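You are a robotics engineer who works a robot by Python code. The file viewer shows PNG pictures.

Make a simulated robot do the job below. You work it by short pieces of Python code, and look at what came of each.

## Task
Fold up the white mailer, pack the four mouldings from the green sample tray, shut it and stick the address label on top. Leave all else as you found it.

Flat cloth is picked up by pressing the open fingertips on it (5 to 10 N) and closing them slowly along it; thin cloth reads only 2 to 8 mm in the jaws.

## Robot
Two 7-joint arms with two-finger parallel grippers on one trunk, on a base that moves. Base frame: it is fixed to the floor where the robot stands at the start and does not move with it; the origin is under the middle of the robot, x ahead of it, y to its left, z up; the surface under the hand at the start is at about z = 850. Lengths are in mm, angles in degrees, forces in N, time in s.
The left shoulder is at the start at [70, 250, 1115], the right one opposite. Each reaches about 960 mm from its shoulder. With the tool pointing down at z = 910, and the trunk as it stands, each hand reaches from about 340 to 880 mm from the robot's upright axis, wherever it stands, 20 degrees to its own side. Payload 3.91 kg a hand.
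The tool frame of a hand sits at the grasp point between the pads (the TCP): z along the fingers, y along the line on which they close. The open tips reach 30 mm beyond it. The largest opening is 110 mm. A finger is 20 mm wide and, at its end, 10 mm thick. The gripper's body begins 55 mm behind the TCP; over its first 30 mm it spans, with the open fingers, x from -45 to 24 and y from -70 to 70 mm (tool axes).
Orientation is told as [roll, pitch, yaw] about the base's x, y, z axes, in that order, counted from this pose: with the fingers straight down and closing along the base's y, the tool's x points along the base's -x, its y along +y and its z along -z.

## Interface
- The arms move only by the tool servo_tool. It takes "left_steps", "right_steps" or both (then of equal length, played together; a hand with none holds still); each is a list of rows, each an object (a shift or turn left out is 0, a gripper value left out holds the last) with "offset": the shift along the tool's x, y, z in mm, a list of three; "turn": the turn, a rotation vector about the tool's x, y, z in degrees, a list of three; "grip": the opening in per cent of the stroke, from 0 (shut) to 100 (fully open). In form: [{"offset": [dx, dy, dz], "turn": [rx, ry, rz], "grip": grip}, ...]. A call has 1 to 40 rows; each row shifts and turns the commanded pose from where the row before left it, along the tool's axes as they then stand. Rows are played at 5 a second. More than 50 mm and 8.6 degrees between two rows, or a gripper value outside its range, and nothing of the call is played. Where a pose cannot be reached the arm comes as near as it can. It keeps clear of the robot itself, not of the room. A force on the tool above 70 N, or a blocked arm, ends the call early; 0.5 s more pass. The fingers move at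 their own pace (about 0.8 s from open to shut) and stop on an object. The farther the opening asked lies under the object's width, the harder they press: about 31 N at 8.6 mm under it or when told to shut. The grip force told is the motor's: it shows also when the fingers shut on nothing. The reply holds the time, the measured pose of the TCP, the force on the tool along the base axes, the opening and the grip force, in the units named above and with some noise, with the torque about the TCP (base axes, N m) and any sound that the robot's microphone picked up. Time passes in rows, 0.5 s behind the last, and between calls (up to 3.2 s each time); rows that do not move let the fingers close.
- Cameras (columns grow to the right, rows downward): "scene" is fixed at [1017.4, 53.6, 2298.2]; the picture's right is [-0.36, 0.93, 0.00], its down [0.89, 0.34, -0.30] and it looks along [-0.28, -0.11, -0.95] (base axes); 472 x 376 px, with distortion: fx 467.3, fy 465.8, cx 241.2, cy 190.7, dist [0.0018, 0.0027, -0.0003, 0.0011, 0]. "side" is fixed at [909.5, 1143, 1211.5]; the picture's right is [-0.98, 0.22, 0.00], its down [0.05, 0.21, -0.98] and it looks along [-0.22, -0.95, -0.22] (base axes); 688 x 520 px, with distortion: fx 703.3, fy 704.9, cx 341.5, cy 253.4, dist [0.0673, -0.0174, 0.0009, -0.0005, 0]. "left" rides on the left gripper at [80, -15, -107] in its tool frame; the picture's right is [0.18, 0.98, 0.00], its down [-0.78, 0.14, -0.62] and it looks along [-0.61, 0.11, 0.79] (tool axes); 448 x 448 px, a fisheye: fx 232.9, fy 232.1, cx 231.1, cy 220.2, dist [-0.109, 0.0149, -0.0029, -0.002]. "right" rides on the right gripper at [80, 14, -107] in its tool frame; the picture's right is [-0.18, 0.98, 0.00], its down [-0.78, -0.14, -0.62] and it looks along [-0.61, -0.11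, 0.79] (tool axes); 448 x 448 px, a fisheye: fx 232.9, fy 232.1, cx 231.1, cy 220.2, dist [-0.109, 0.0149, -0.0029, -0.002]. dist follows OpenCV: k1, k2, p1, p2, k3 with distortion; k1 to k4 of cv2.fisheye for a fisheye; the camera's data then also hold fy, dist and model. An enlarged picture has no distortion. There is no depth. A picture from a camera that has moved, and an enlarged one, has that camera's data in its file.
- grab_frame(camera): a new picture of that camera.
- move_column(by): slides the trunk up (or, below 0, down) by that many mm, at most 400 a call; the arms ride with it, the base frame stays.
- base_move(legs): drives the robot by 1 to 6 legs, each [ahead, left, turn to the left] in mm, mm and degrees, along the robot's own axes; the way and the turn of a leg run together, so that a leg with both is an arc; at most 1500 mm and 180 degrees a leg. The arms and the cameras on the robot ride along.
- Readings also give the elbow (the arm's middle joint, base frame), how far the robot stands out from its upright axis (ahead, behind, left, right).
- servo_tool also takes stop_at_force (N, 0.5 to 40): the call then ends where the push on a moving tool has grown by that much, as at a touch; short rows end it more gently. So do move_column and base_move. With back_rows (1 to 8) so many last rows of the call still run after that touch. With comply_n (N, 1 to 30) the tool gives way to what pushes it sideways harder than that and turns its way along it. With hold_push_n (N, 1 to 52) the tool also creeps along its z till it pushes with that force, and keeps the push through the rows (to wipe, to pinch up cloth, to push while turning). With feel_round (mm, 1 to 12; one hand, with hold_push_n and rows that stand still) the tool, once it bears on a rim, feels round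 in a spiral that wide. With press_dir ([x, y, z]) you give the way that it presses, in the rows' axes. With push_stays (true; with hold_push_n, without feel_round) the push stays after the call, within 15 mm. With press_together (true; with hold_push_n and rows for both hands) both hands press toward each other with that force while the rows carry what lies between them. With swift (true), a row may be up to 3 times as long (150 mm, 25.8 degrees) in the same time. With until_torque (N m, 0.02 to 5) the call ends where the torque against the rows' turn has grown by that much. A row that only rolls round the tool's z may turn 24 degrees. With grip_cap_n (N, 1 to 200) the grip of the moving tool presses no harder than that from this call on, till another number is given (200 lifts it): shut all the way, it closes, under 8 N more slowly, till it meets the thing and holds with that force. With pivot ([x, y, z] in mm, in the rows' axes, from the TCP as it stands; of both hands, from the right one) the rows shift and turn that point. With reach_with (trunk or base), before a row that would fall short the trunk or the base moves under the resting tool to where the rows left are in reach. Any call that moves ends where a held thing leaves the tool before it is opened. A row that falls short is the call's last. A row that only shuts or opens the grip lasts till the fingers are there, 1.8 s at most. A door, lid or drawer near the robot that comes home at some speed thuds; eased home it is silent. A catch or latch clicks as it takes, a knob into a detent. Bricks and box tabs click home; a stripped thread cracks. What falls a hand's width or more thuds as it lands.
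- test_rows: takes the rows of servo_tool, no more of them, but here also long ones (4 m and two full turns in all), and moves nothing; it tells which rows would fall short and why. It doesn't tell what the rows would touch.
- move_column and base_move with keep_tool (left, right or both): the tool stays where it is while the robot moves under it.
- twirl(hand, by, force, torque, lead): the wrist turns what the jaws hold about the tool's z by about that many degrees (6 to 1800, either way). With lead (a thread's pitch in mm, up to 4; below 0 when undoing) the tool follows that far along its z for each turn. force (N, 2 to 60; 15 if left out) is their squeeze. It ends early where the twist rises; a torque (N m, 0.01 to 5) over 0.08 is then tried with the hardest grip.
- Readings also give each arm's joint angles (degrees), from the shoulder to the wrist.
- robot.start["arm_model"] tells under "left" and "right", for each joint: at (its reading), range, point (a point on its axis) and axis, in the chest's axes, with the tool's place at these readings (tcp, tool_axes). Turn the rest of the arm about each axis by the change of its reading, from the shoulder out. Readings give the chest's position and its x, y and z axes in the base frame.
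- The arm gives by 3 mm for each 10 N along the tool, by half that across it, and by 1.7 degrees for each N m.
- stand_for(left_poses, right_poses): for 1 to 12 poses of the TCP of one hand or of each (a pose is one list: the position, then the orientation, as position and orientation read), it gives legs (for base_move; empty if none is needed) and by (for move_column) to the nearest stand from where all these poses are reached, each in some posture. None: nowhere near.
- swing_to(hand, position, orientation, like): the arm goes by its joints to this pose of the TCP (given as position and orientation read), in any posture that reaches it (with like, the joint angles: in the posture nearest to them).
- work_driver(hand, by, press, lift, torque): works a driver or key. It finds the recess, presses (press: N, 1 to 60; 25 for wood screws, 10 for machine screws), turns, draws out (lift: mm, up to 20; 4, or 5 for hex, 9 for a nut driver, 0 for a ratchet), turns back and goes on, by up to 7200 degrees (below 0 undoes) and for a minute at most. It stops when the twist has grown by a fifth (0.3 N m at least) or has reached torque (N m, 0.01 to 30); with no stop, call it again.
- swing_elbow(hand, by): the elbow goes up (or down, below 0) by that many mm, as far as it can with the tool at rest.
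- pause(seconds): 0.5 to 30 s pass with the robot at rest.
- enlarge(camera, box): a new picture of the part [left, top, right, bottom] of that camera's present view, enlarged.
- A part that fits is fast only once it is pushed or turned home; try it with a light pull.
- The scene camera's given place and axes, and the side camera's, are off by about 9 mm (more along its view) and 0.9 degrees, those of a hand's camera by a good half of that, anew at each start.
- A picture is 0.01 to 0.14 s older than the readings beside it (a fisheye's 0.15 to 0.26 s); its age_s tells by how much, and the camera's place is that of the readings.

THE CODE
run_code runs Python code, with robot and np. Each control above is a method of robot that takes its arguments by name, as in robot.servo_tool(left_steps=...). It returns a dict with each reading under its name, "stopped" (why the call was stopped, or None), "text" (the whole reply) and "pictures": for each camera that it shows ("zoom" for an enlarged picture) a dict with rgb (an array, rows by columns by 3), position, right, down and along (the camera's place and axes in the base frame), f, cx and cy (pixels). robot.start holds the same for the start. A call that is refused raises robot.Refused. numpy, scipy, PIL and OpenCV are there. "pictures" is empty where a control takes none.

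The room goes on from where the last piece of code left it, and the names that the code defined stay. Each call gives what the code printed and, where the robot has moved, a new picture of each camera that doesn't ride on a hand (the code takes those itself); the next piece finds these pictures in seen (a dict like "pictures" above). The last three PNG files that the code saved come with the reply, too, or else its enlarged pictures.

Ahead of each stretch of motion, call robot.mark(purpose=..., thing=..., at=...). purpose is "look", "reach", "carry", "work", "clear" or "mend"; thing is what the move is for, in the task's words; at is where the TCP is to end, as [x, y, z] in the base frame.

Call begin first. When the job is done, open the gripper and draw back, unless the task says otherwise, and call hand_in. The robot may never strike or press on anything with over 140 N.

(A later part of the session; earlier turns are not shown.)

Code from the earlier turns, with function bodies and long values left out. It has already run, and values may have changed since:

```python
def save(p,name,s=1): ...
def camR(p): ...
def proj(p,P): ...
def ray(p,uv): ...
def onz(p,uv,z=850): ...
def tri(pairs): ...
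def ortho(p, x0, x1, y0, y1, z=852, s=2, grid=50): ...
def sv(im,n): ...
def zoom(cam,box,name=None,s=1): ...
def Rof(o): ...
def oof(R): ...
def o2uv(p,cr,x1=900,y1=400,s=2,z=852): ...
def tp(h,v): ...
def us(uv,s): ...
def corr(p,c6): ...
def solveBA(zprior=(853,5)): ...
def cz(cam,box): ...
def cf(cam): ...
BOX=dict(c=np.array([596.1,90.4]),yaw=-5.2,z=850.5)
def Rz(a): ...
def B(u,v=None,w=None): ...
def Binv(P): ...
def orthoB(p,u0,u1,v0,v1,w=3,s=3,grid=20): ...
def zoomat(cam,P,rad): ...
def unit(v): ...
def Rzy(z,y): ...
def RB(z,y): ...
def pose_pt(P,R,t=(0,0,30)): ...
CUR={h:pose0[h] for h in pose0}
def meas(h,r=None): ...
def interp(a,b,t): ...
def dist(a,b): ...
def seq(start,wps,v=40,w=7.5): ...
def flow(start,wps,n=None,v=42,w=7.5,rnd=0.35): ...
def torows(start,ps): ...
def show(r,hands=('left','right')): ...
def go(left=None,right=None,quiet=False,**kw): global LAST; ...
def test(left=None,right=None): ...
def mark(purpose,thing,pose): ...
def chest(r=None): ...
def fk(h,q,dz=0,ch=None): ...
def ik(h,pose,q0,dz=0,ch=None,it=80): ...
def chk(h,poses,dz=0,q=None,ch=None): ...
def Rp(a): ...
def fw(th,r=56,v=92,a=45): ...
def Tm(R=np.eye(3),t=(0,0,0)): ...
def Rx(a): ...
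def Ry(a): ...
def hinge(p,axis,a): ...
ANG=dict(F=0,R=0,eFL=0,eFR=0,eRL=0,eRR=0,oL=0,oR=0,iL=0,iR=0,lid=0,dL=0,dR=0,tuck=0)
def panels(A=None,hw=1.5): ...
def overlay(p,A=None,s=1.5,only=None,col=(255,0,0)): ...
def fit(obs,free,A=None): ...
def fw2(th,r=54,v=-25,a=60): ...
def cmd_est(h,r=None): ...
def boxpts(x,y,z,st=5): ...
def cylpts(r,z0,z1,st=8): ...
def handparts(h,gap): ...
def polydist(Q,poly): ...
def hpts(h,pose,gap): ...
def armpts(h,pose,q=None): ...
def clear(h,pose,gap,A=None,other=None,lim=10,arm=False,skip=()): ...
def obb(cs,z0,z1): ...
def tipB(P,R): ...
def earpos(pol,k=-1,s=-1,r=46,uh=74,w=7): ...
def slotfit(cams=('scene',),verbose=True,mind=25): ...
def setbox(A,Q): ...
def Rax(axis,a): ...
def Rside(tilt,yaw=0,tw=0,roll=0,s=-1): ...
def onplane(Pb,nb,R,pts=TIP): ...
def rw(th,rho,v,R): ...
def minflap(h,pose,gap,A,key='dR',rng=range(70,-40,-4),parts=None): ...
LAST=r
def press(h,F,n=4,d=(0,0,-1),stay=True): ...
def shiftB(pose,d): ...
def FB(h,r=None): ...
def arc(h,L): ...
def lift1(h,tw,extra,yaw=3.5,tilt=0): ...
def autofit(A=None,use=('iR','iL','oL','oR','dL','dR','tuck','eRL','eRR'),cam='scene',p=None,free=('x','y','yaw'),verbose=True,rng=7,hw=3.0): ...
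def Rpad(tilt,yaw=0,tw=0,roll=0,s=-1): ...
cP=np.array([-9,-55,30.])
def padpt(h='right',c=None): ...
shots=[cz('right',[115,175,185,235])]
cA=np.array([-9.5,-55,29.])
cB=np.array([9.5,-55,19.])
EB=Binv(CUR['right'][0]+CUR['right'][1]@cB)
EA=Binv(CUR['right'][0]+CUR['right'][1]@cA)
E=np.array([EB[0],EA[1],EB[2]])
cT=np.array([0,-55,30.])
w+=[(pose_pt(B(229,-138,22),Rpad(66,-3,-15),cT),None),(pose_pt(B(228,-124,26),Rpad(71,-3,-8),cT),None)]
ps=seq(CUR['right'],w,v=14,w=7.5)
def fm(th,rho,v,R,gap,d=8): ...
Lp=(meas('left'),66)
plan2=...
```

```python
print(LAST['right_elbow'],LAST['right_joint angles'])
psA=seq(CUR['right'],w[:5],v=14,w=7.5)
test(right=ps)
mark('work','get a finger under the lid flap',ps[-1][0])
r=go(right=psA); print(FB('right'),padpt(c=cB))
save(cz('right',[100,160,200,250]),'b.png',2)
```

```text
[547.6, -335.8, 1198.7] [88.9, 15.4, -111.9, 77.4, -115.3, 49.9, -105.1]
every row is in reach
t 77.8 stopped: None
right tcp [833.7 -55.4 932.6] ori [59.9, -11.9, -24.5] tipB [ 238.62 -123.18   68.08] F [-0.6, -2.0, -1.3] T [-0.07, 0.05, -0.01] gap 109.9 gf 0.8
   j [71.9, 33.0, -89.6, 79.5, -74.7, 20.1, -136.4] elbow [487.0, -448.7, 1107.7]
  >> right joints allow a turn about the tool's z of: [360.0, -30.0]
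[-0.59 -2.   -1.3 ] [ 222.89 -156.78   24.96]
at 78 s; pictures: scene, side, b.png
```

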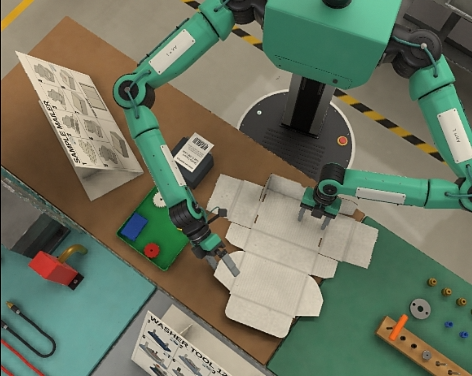

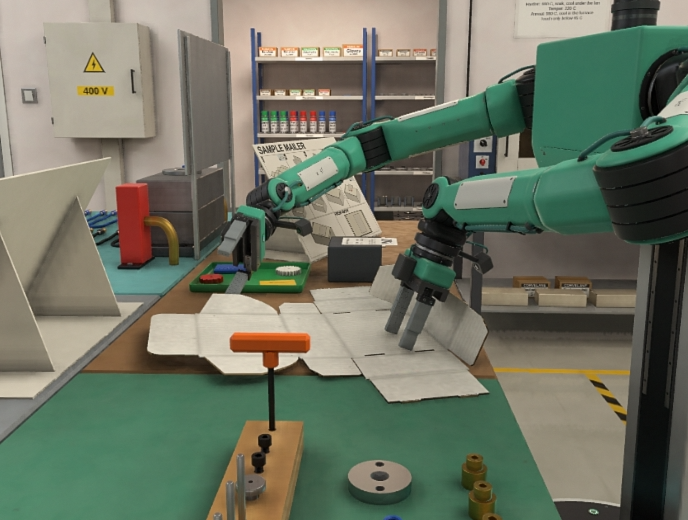

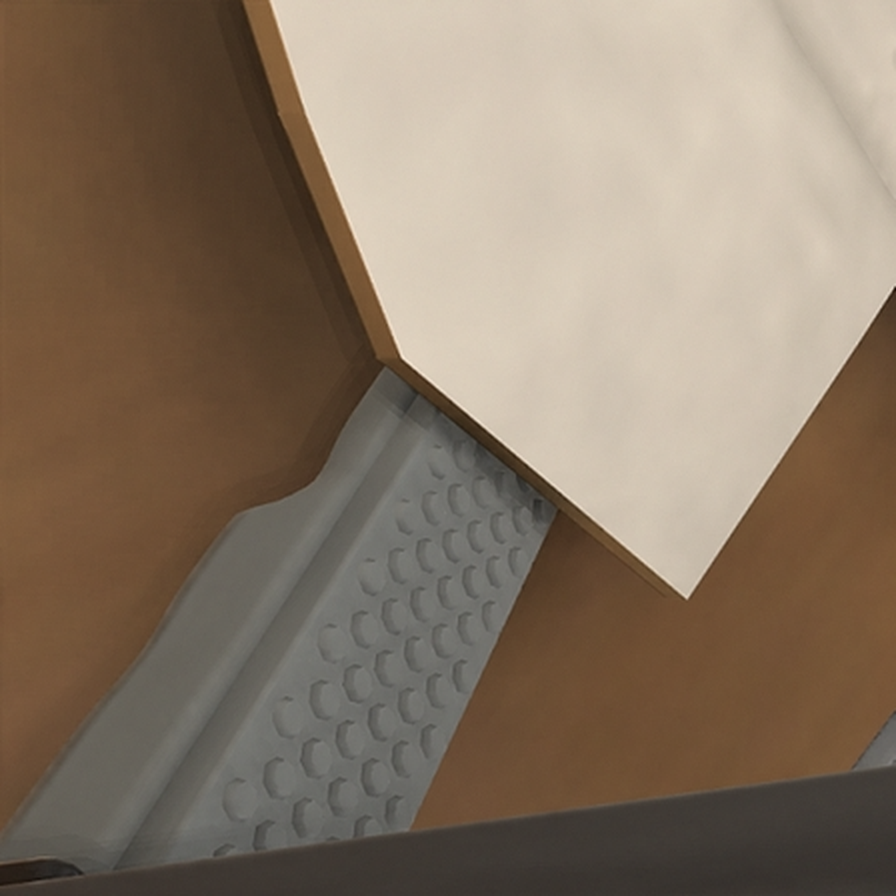

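```python
w2=[(pose_pt(B(229,-138,21),Rpad(66,-3,-17),cT),100),(pose_pt(B(227,-124,27),Rpad(70,-3,-10),cT),100)]
w2+=[(fm(th,rho,v,Rpad(tilt,yaw,0,roll),gap,d),gap/1.1) for th,rho,v,tilt,yaw,roll,gap,d in [(15,155,-120,71,-8,18,110,8),(22,150,-118,70,-10,46,110,11),(29,140,-116,68,-6,76,110,12)]]
ps=seq(CUR['right'],w2,v=14,w=7.5)
print(len(ps)); test(right=ps)
mark('work','raise the rear wall and lid',ps[-1][0])
r=go(right=ps); print(FB('right'),FB('left'))
p1=zoomat('side',B(170,-20,60),200); sv(overlay(p1,dict(R=33),1.5),'a.png')
p2=zoomat('scene',B(170,-60,60),220); sv(overlay(p2,dict(R=33),2.5),'b.png')
save(cf('right'),'c.png',2)
```

```text
15
every row is in reach
t 81.3 stopped: None
right tcp [864.1 -56.1 933.8] ori [30.9, 63.5, -62.9] tipB [ 258.63 -118.56   72.51] F [0.1, -1.1, -2.6] T [-0.02, -0.14, 0.1] gap 109.7 gf 0.0
   j [68.9, 22.1, -79.6, 50.1, -36.5, 54.2, -101.6] elbow [515.4, -383.1, 1081.4]
  >> right joints allow a turn about the tool's z of: [300.0, -80.0]
[ 0.11 -1.1  -2.6 ] [-1.74  5.89 41.1 ]
at 81 s; pictures: scene, side, a.png, b.png, c.png
```

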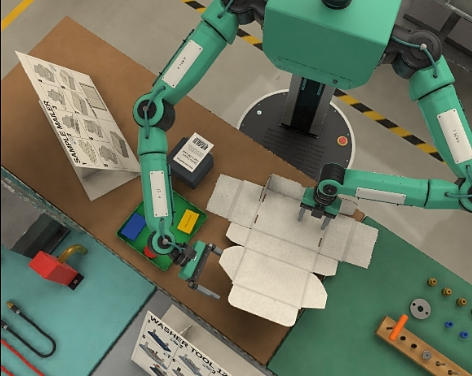

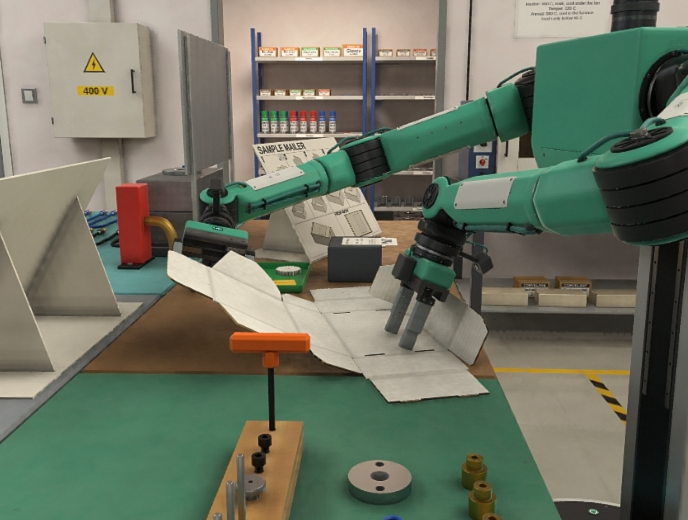

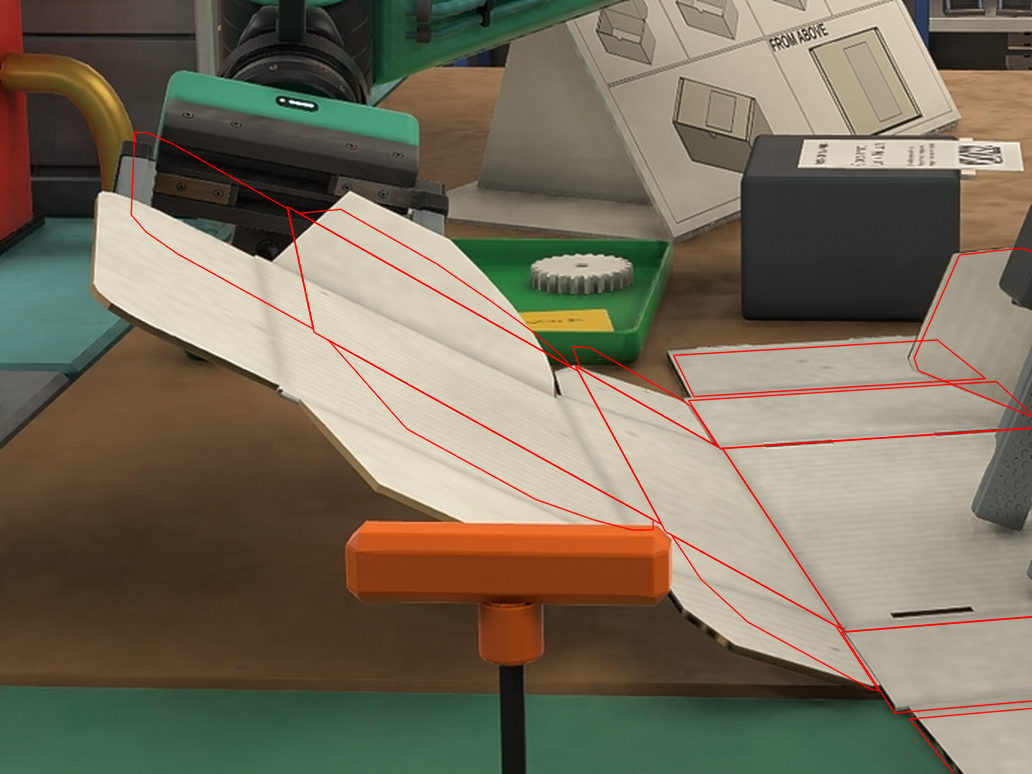

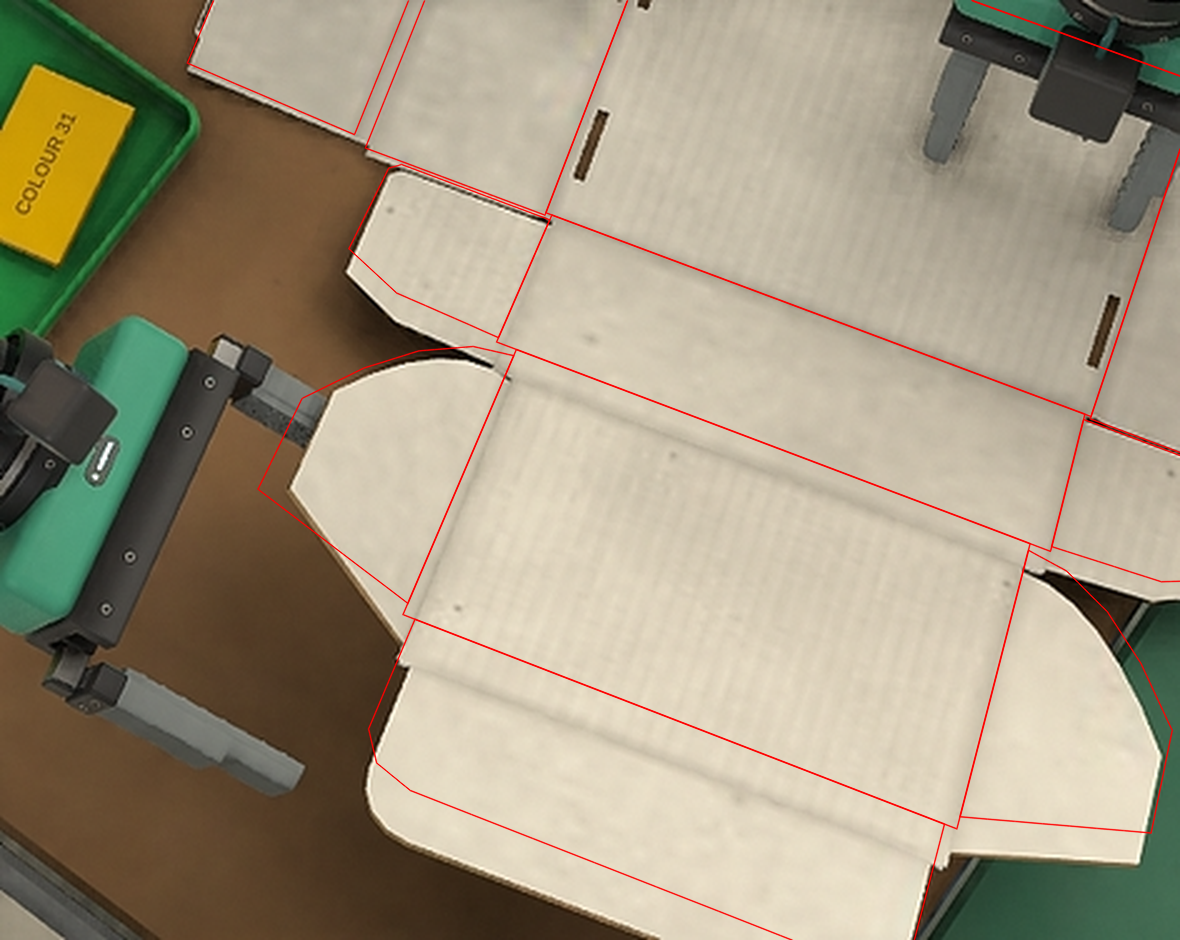

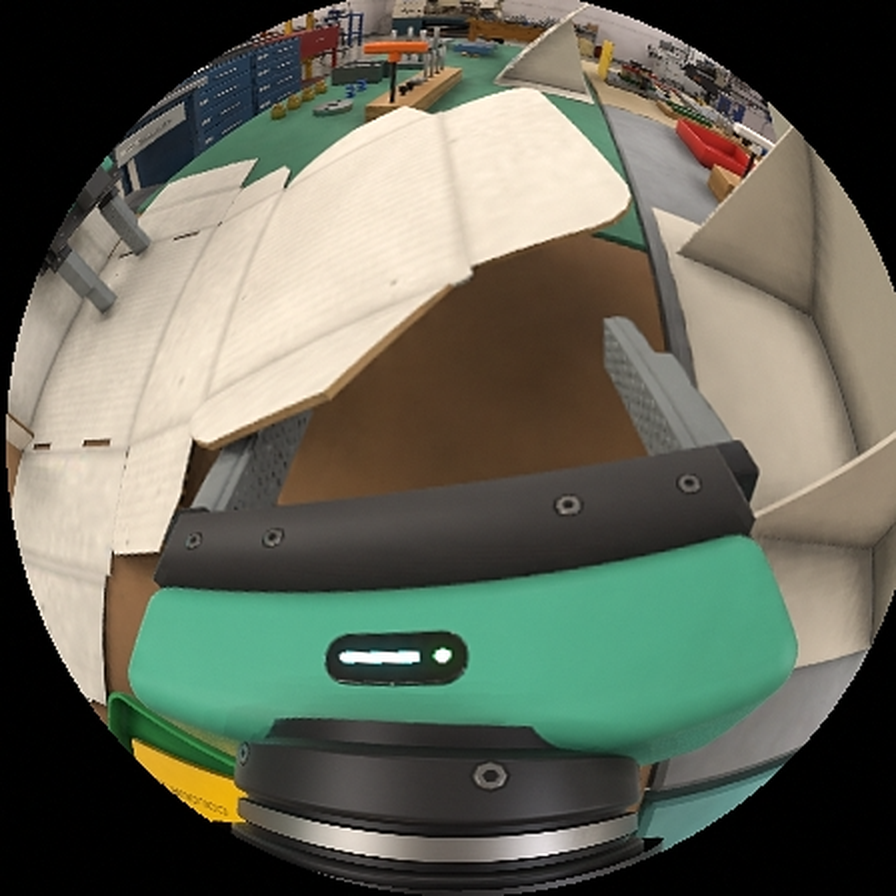

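```python
pr=cf('right')
o=fit([(p2,(290,487),2.5,'dR',5),(p2,(335,390),2.5,'dR',4),(p2,(398,662),2.5,'lid',1),(p2,(942,868),2.5,'lid',2),(p2,(1139,864),2.5,'dL',5),(p2,(510,379),2.5,'lid',0),(p2,(346,272),2.5,'eRR',3),(p2,(187,71),2.5,'iR',2),(p2,(550,222),2.5,'base',1),(p2,(1089,419),2.5,'base',2),
 (p1,(352,193),1.5,'dR',5),(p1,(280,393),1.5,'lid',2),(p1,(378,489),1.5,'dL',5),(p1,(555,396),1.5,'lid',0)],['R','lid','dR','x','y','yaw'],dict(R=22,dR=30))
A=dict(R=o['R'],lid=o['lid'],dR=o['dR'])
print(clear('right',meas('right'),110,A))
```

```text
{'R': np.float64(22.8), 'lid': np.float64(6.2), 'dR': np.float64(30.4), 'x': np.float64(611.1), 'y': np.float64(92.4), 'yaw': np.float64(0.1)} res [0.29 0.58 0.88 1.22 0.97 0.9  0.37 0.52 1.9  1.56 2.16 0.26 0.85 2.27]
f-~dR -1
at 81 s; pictures: none, as the robot has not moved
```

```python
BOX.update(c=np.array([610.6,92.2]),yaw=0.0)
w3=[(fm(28,127,-107,Rpad(70,4,0,86),66,12),60),(fm(33,110,-99,Rpad(71,14,0,90),22,12),20)]
pl=[(42,99,-96,72,24),(60,93,-94,68,32),(80,87,-92,62,38),(100,82,-90,56,41)]
w3+=[(rw(th,rho,v,Rside(t,y)),0) for th,rho,v,t,y in pl]
for (p_,g),th in zip(w3,(26,31,42,60,80,100)):
    A=dict(R=th,lid=3); print(th,'flap',minflap('right',p_,g*1.1,A),clear('right',p_,g*1.1,A,Lp,skip=('dR',)))
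ps=seq(CUR['right'],w3,v=14,w=6)
# let the opening follow the hand's shift
k=0; gs=[]
n1=len(seq(CUR['right'],w3[:1],v=14,w=6)); n2=len(seq(CUR['right'],w3[:2],v=14,w=6))
for i,(p_,g) in enumerate(ps):
    g=100-40*(i+1)/n1 if i<n1 else (60-40*(i+1-n1)/(n2-n1) if i<n2 else (8 if i==n2 else 0)); gs.append((p_,g))
print(len(gs),[round(g) for _,g in gs]); test(right=gs)
mark('work','raise the rear wall and lid',gs[-1][0])
r=go(right=gs+[gs[-1]]*2); print(FB('right'),FB('left'))
p1=zoomat('side',B(50,-20,110),220); sv(overlay(p1,dict(R=100),1.5),'a.png')
p2=zoomat('scene',B(70,-60,60),220); sv(overlay(p2,dict(R=100),2.5),'b.png')
```

```text
26 flap 66 f-~lid -0
31 flap None f-~lid -1
42 flap 6 f+~lid 7; f-~lid 1
60 flap 2 f+~lid 8; f-~lid 0
80 flap -10 f+~lid 8; f-~R 8; f-~lid 0
100 flap -38 f+~lid 8; f-~R 3; f-~lid 0; f-~eRR 10
17 [87, 73, 60, 47, 33, 20, 8, 0, 0, 0, 0, 0, 0, 0, 0, 0, 0]
every row is in reach
t 85.2 stopped: None
right tcp [695.4 -17.1 949.6] ori [-0.3, 55.9, -49.8] tipB [ 68.65 -90.43  82.98] F [2.1, -1.6, -0.7] T [-0.06, -0.01, 0.04] gap 0.3 gf 23.8
   j [76.2, 22.0, -89.8, 66.6, -43.3, 80.9, -95.2] elbow [528.0, -382.5, 1125.2]
  >> right joints allow a turn about the tool's z of: [300.0, -80.0]
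[ 1.65 -1.18 -0.72] [-2.59  4.99 38.74]
at 85 s; pictures: scene, side, a.png, b.png
```

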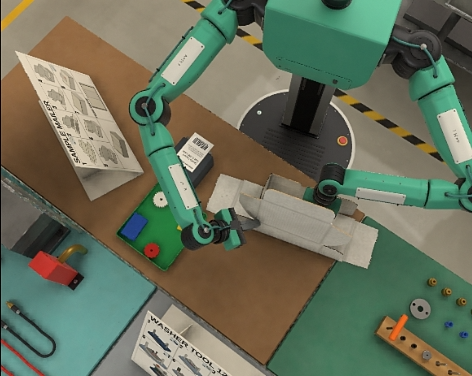

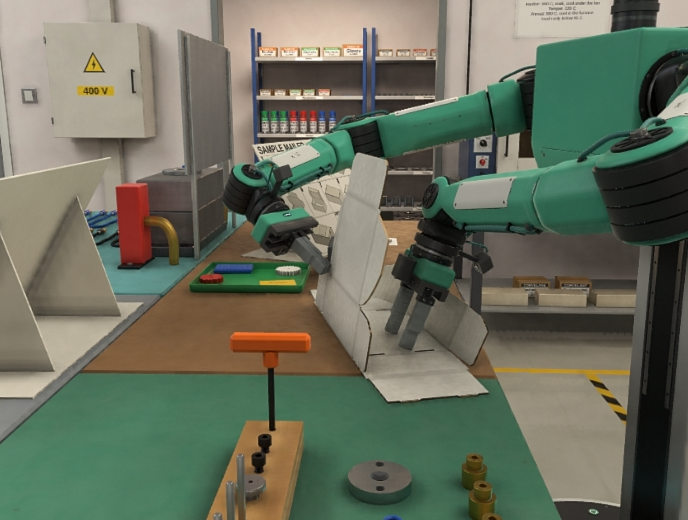

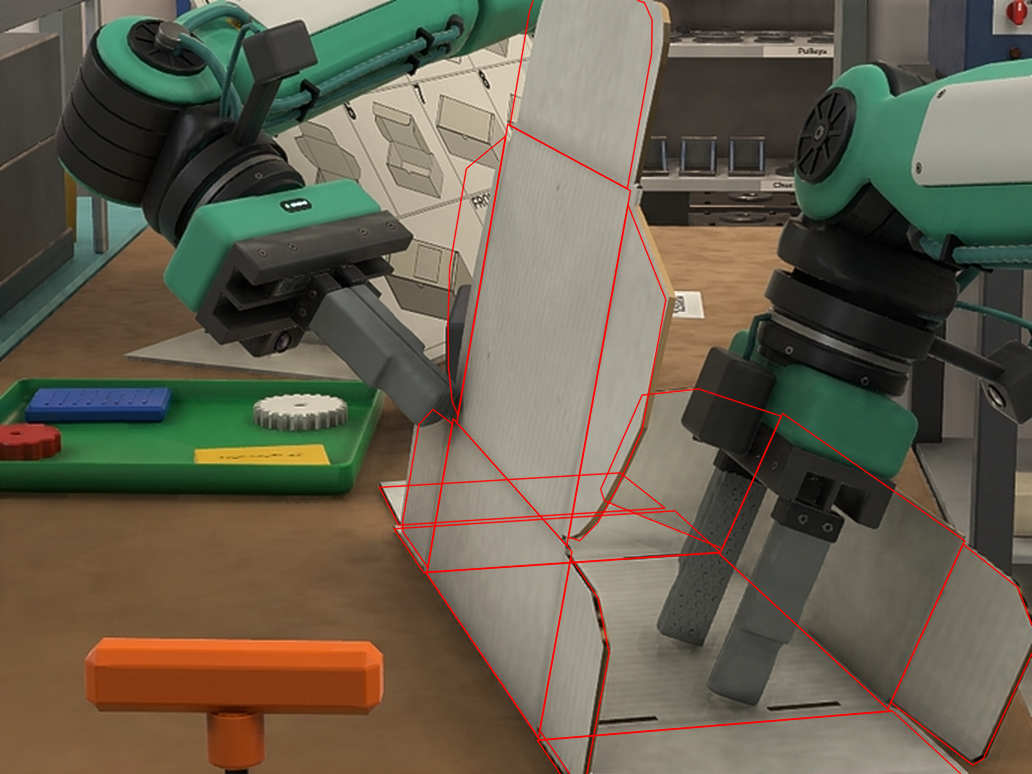

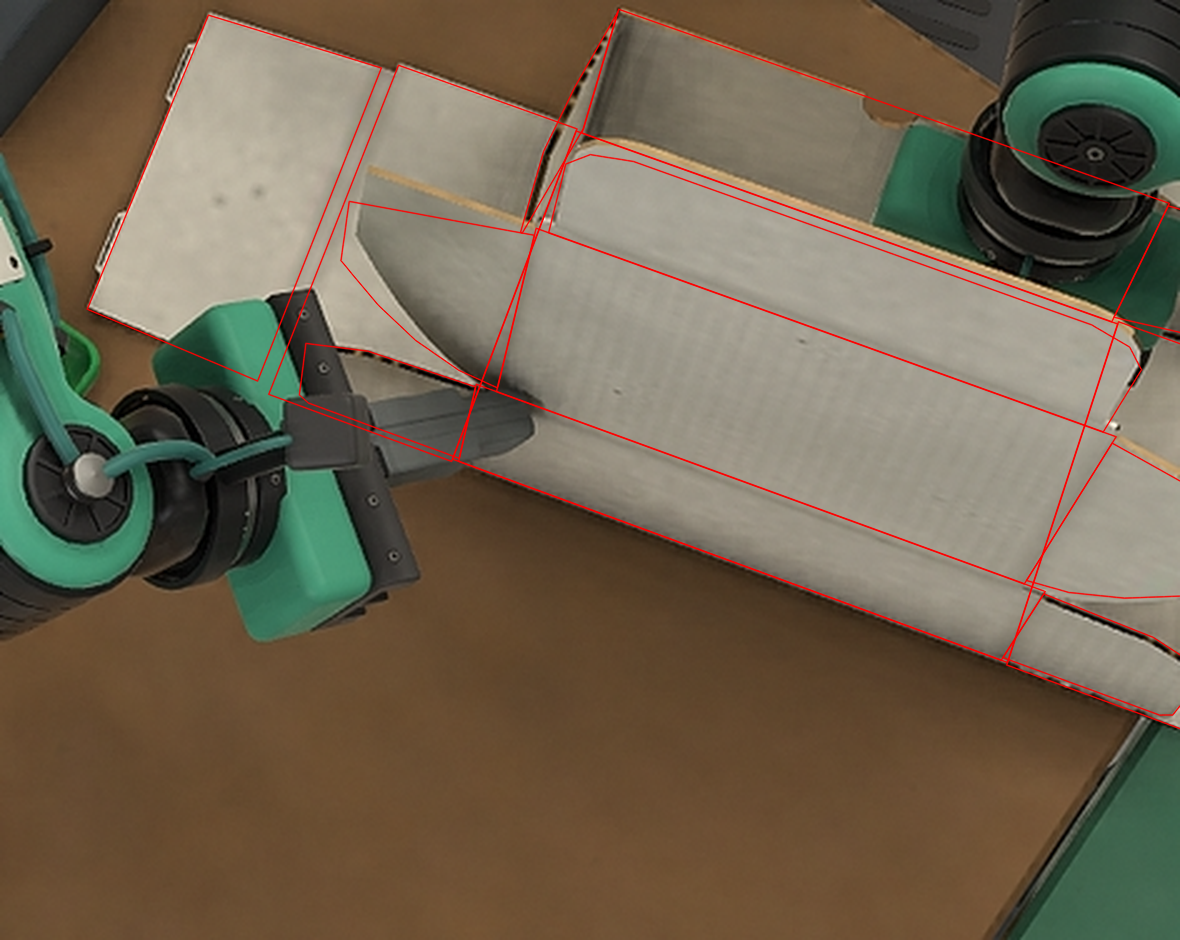

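```python
pl=[(108,72,-88,54,42),(120,65,-86,50,43),(134,62,-84,47,44),(147,61,-83,44,45)]
w4=[(rw(th,rho,v,Rside(t,y)),0) for th,rho,v,t,y in pl]
for (p_,g),x in zip(w4,pl):
    A=dict(R=x[0],lid=min(0,108-x[0]),dR=14); print(x[0],clear('right',p_,0,A,Lp))
ps=seq(CUR['right'],w4,v=8,w=6)
mark('work','crease the rear wall',ps[-1][0])
r=go(right=ps+[ps[-1]]*3); print(FB('right'),FB('left'))
p1=zoomat('side',B(20,-20,110),220); sv(overlay(p1,dict(R=143,lid=-36,dR=14),1.5),'a.png')
```

```text
108 f+~R 7; f+~lid 6; f-~R 1; f-~lid -1; f-~eRR 9; f-~dR 6
120 f+~R 6; f+~lid 6; f-~R -1; f-~lid -1; f-~eRR 10; f-~dR 9
134 f+~R 5; f+~lid 9; f-~R -1; f-~lid 2
147 f+~R 3; f-~R -0; f-~lid 4
t 87.7 stopped: None
right tcp [655.5  -8.4 920.1] ori [-0.3, 44.1, -45.3] tipB [ 30.1  -85.87  48.76] F [7.6, -5.2, 16.8] T [-0.07, 0.05, 0.07] gap 0.3 gf 23.6
   j [78.1, 23.1, -95.0, 77.2, -53.5, 74.3, -90.4] elbow [527.5, -386.8, 1135.1]
  >> right joints allow a turn about the tool's z of: [290.0, -80.0]
[ 7.38 -5.13 16.84] [-3.23  5.95 38.61]
at 88 s; pictures: scene, side, a.png
```

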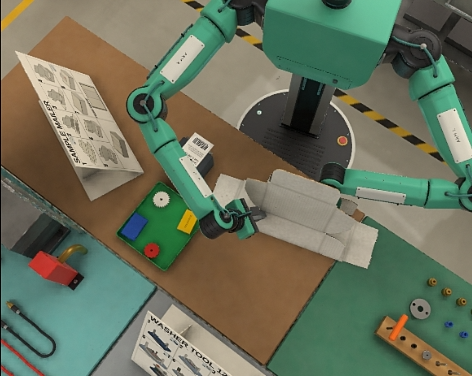

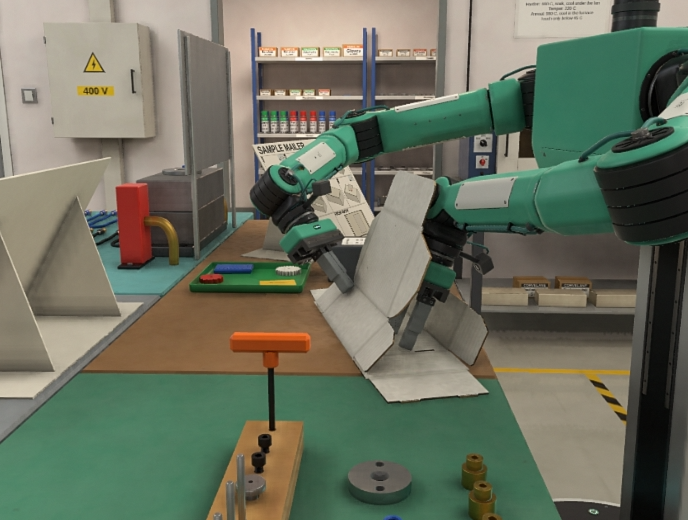

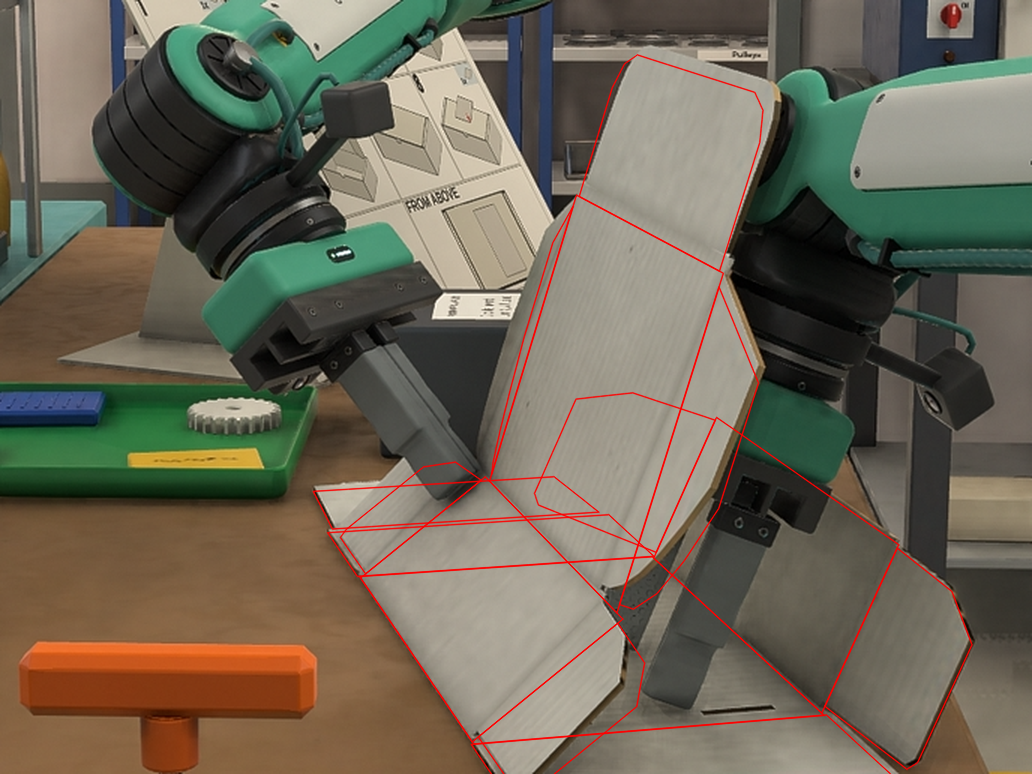

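```python
r=robot.pause(seconds=2); LAST=r; print(FB('right'))
pl=[(132,62,-85,47,44),(115,60,-87,52,42),(98,58,-90,56,40),(80,56,-95,58,38),(58,54,-104,60,34)]
w5=[(rw(th,rho,v,Rside(t,y)),0) for th,rho,v,t,y in pl]
for (p_,g),x in zip(w5,pl):
    A=dict(R=max(x[0],68),lid=-15,dR=14); print(x[0],np.round(Binv(p_[0]+30*p_[1][:,2])),clear('right',p_,0,A,Lp))
```

```text
[ 7.68 -5.13 15.74]
132 [ 36. -85.  53.] f+~R 5; f+~lid 9; f-~R -1; f-~lid 2
115 [ 53. -87.  59.] f+~R 6; f+~lid 8; f-~R -1; f-~lid 2; f-~eRR 9; f-~dR 9
98 [ 74. -90.  60.] f+~R 7; f-~R -1; f-~lid 5; f-~eRR 9; f-~dR 8
80 [ 94. -95.  54.] f+~R 7; f-~R -1; f-~lid 7; f-~eRR 6; f-~dR 9
58 [ 113. -104.   39.] f-~R 9; cam~dR 1
at 90 s; pictures: scene, side
```

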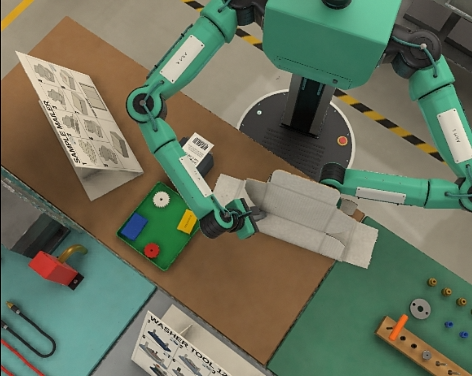

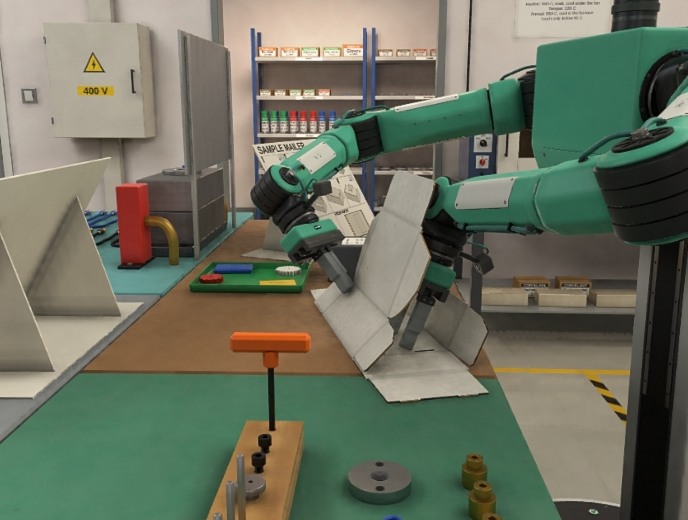

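```python
w5=w5[:3]+[(rw(78,55,-104,Rside(55,33)),0),(tipB((118,-135,38),Rside(50,22)),0),(tipB((118,-152,30),Rside(46,12)),0)]
for (p_,g),th in zip(w5[3:],(78,66,66)): print(clear('right',p_,0,dict(R=th,lid=-15,dR=14),Lp))
ps=seq(CUR['right'],w5,v=16,w=6)
mark('reach','rear right ear',ps[-1][0])
r=go(right=ps); print(FB('right'),FB('left'))
p1=zoomat('side',B(70,-20,110),220); sv(overlay(p1,dict(R=70,lid=-12,dR=14),1.5),'a.png')
p2=zoomat('scene',B(70,-20,60),300); sv(overlay(p2,dict(R=70,lid=-12,dR=14),2.5),'b.png')
```

```text
f+~R 7; f-~R -1; f-~eRR 2; f-~dR 10; body~dR 9; cam~dR 5
f-~eRR 10
f-~eRR 9
t 92.6 stopped: None
right tcp [734.2 -81.5 901. ] ori [-0.3, 45.7, -78.5] tipB [ 119.17 -152.69   30.25] F [-0.5, -0.2, 0.2] T [0.01, -0.03, 0.0] gap 0.3 gf 24.2
   j [76.4, 33.2, -95.5, 76.4, -51.8, 56.2, -77.3] elbow [496.1, -451.7, 1137.3]
  >> right joints allow a turn about the tool's z of: [280.0, -100.0]
[-0.5 -0.2  0.2] [-3.   4.9 38.5]
at 93 s; pictures: scene, side, a.png, b.png
```

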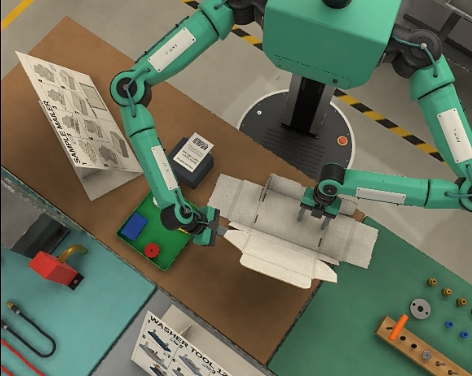

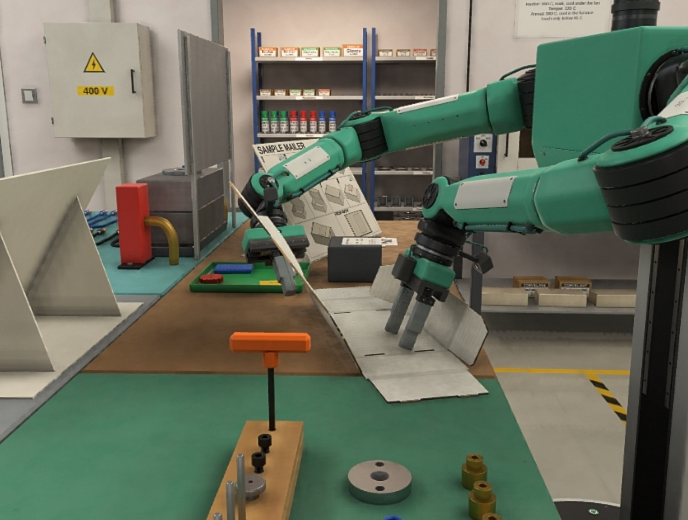

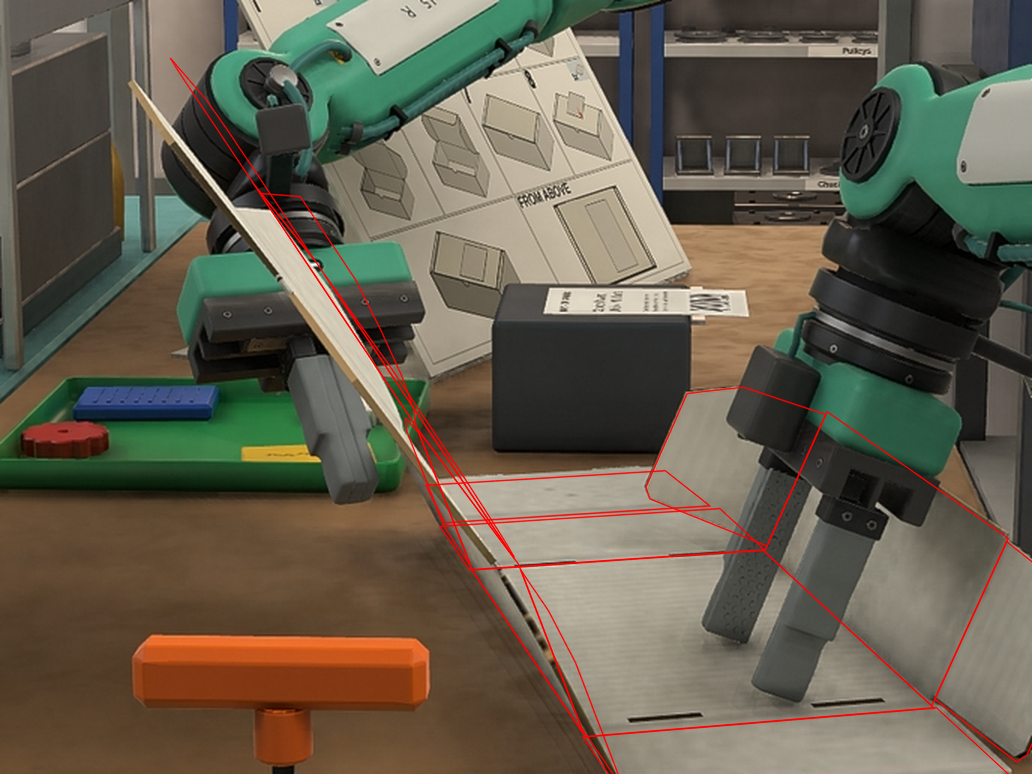

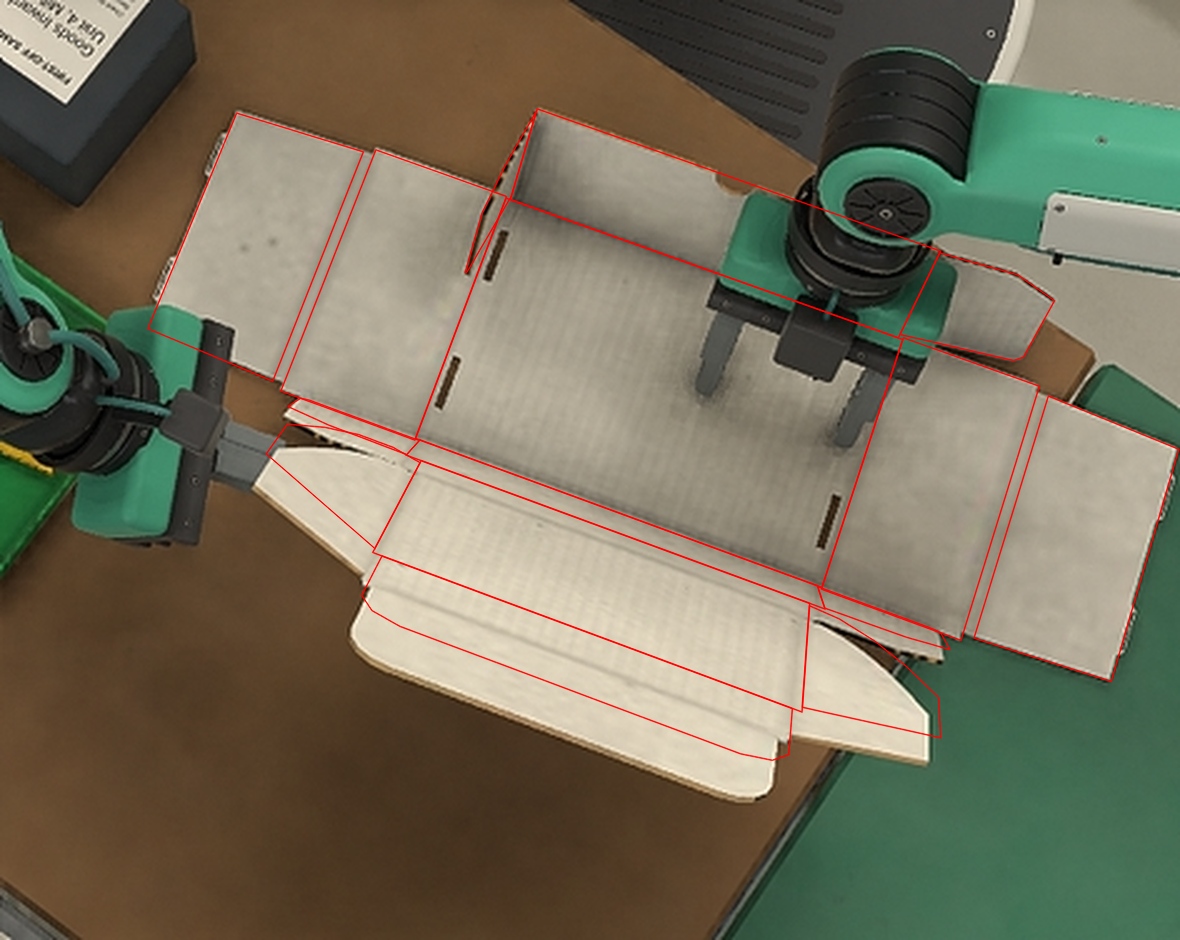

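```python
o=fit([(p2,(252,487),2.5,'dR',5),(p2,(928,762),2.5,'dL',5),(p2,(361,580),2.5,'lid',1),(p2,(786,741),2.5,'lid',2),(p2,(816,620),2.5,'lid',3),(p2,(236,112),2.5,'iR',1),(p2,(1178,448),2.5,'iL',1),(p2,(1110,681),2.5,'iL',2),(p2,(283,415),2.5,'eRR',3),(p2,(943,659),2.5,'eRL',3),
 (p1,(494,563),1.5,'lid',3),(p1,(281,283),1.5,'dL',5),(p1,(268,210),1.5,'dR',5)],['R','lid','dR','x','y','yaw','eRR','eRL'],dict(R=65,lid=-10,dR=14))
ANG.update(R=o['R'],lid=o['lid'],dR=o['dR']); BOX.update(c=np.array([o['x'],o['y']]),yaw=o['yaw'])
def earangle(h,pose,gap,key,A=None):
    return minflap(h,pose,gap,A or {},key,range(176,-30,-2),parts=('f+','f-'))
sw=[((100,-154,26),44,6),((78,-156,20),42,0),((52,-148,14),40,-3),((33,-128,11),40,-4),((28,-105,10),40,-4),((35,-87,10),40,-4),((46,-78,10),40,-4),((52,-76,10),40,-4)]
for P,t,y in sw:
    p_=tipB(P,Rside(t,y)); print(P,[earangle('right',p_,0,'eRR',dict(R=th)) for th in (ANG['R'],80)],clear('right',p_,0,None,Lp,skip=('eRR',)))
```

```text
{'R': np.float64(66.0), 'lid': np.float64(-9.8), 'dR': np.float64(9.5), 'x': np.float64(615.1), 'y': np.float64(92.1), 'yaw': np.float64(-0.5), 'eRR': np.float64(1.6), 'eRL': np.float64(3.5)} res [ 1.74  1.79  1.41  0.37  7.84  2.47  6.8   6.38  0.5   0.53  2.72 39.84  0.5 ]
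(100, -154, 26) [10, -4] 
(78, -156, 20) [26, 18] 
(52, -148, 14) [52, 50] f+~oR 5; f+~table 8; f-~oR 5; f-~table 8
(33, -128, 11) [76, 82] f+~oR 2; f+~table 5; f-~oR 2; f-~table 5
(28, -105, 10) [108, 112] f+~base 1; f+~oR 1; f+~table 4; f-~base 1; f-~oR 1; f-~table 4
(35, -87, 10) [138, 140] f+~base 1; f+~table 4; f-~base 1; f-~table 4
(46, -78, 10) [156, 158] f+~base 1; f+~table 4; f-~base 1; f-~table 4; body~dR 4
(52, -76, 10) [164, 168] f+~base 1; f+~R 9; f+~table 4; f-~base 1; f-~table 4; body~dR -1
at 93 s; pictures: none, as the robot has not moved
```

```python
o=fit([(p2,(252,487),2.5,'dR',5),(p2,(928,762),2.5,'dL',5),(p2,(361,580),2.5,'lid',1),(p2,(786,741),2.5,'lid',2),(p2,(816,620),2.5,'lid',3),(p2,(236,112),2.5,'iR',1),(p2,(1178,448),2.5,'iL',1),(p2,(1110,681),2.5,'iL',2),(p2,(283,415),2.5,'eRR',3),(p2,(943,659),2.5,'eRL',3),
 (p1,(494,563),1.5,'lid',3),(p1,(281,283),1.5,'lid',2),(p1,(268,210),1.5,'dR',5)],['R','lid','dR','x','y','yaw','eRR','eRL'],dict(R=65,lid=-10,dR=14))
ANG.update(R=o['R'],lid=o['lid'],dR=o['dR'],eRR=o['eRR'],eRL=o['eRL']); BOX.update(c=np.array([o['x'],o['y']]),yaw=o['yaw'])
sw=[((100,-154,27),44,6),((78,-156,23),42,0),((52,-148,17),42,-4),((33,-128,13),42,-8),((28,-105,12),43,-10),((35,-87,12),44,-13),((46,-78,12),45,-15),((53,-76,12),45,-16)]
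for P,t,y in sw:
    p_=tipB(P,Rside(t,y)); print(P,[earangle('right',p_,0,'eRR',dict(R=th)) for th in (ANG['R'],80)],clear('right',p_,0,None,Lp,skip=('eRR',)))
```

```text
{'R': np.float64(64.7), 'lid': np.float64(-9.9), 'dR': np.float64(10.8), 'x': np.float64(610.8), 'y': np.float64(92.2), 'yaw': np.float64(-0.0), 'eRR': np.float64(0.1), 'eRL': np.float64(-0.3)} res [0.71 0.95 0.7  1.66 6.14 0.37 0.7  0.33 0.46 1.17 1.43 0.08 1.22]
(100, -154, 27) [12, -4] 
(78, -156, 23) [28, 18] 
(52, -148, 17) [52, 50] f+~oR 7; f-~oR 7
(33, -128, 13) [76, 82] f+~oR 3; f+~table 6; f-~oR 3; f-~table 6
(28, -105, 12) [106, 110] f+~base 2; f+~oR 2; f+~table 5; f-~base 2; f-~oR 2; f-~table 5
(35, -87, 12) [136, 138] f+~base 2; f+~table 5; f-~base 2; f-~table 5; body~eFR 4
(46, -78, 12) [154, 158] f+~base 2; f+~table 5; f-~base 2; f-~table 5; body~eFR 4
(53, -76, 12) [164, 168] f+~base 2; f+~R 10; f+~table 5; f-~base 2; f-~table 5; body~eFR 7
at 93 s; pictures: none, as the robot has not moved
```

```python
sw=[((100,-154,30),44,6),((78,-156,30),42,0),((56,-149,31),41,-4),((39,-129,32),40,-7),((34,-106,32),41,-9),((40,-88,27),43,-12),((49,-79,19),45,-15),((55,-76,14),45,-16)]
for P,t,y in sw:
    p_=tipB(P,Rside(t,y)); print(P,[earangle('right',p_,0,'eRR',dict(R=th)) for th in (58,ANG['R'],80)],clear('right',p_,0,None,Lp,skip=('eRR',)))
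CUR['right']=meas('right')
W=[(tipB(P,Rside(t,y)),0) for P,t,y in sw]
mark('work','fold the rear right ear in',W[-1][0])
r=go(right=seq(CUR['right'],W[:2],v=5),stop_at_force=9); print(FB('right'))
p2=zoomat('scene',B(70,-120,40),110); sv(overlay(p2,dict(R=80,eRR=20),2.5),'b.png')
p1=zoomat('side',B(70,-20,110),220); sv(overlay(p1,dict(R=80,eRR=20),1.5),'a.png')
```

```text
(100, -154, 30) [18, 12, -4] 
(78, -156, 30) [34, 30, 20] 
(56, -149, 31) [56, 54, 48] 
(39, -129, 32) [82, 82, 80] 
(34, -106, 32) [106, 108, 110] 
(40, -88, 27) [132, 134, 140] 
(49, -79, 19) [150, 152, 160] f+~base 9; f-~base 9; body~eFR 10
(55, -76, 14) [162, 164, 170] f+~base 4; f+~R 9; f+~table 7; f-~base 4; f-~table 7; body~eFR 9; body~dR 9
t 95.5 stopped: None
right tcp [687.5 -85.3 902.3] ori [-0.4, 42.5, -90.0] tipB [  76.55 -157.2    30.38] F [0.9, -1.5, 0.2] T [-0.01, -0.01, -0.03] gap 0.3 gf 23.8
   j [81.0, 39.8, -102.9, 93.4, -62.6, 40.9, -55.5] elbow [474.4, -487.6, 1162.3]
  >> right joints allow a turn about the tool's z of: [270.0, -120.0]
[ 0.9 -1.5  0.2]
at 96 s; pictures: scene, side, b.png, a.png
```

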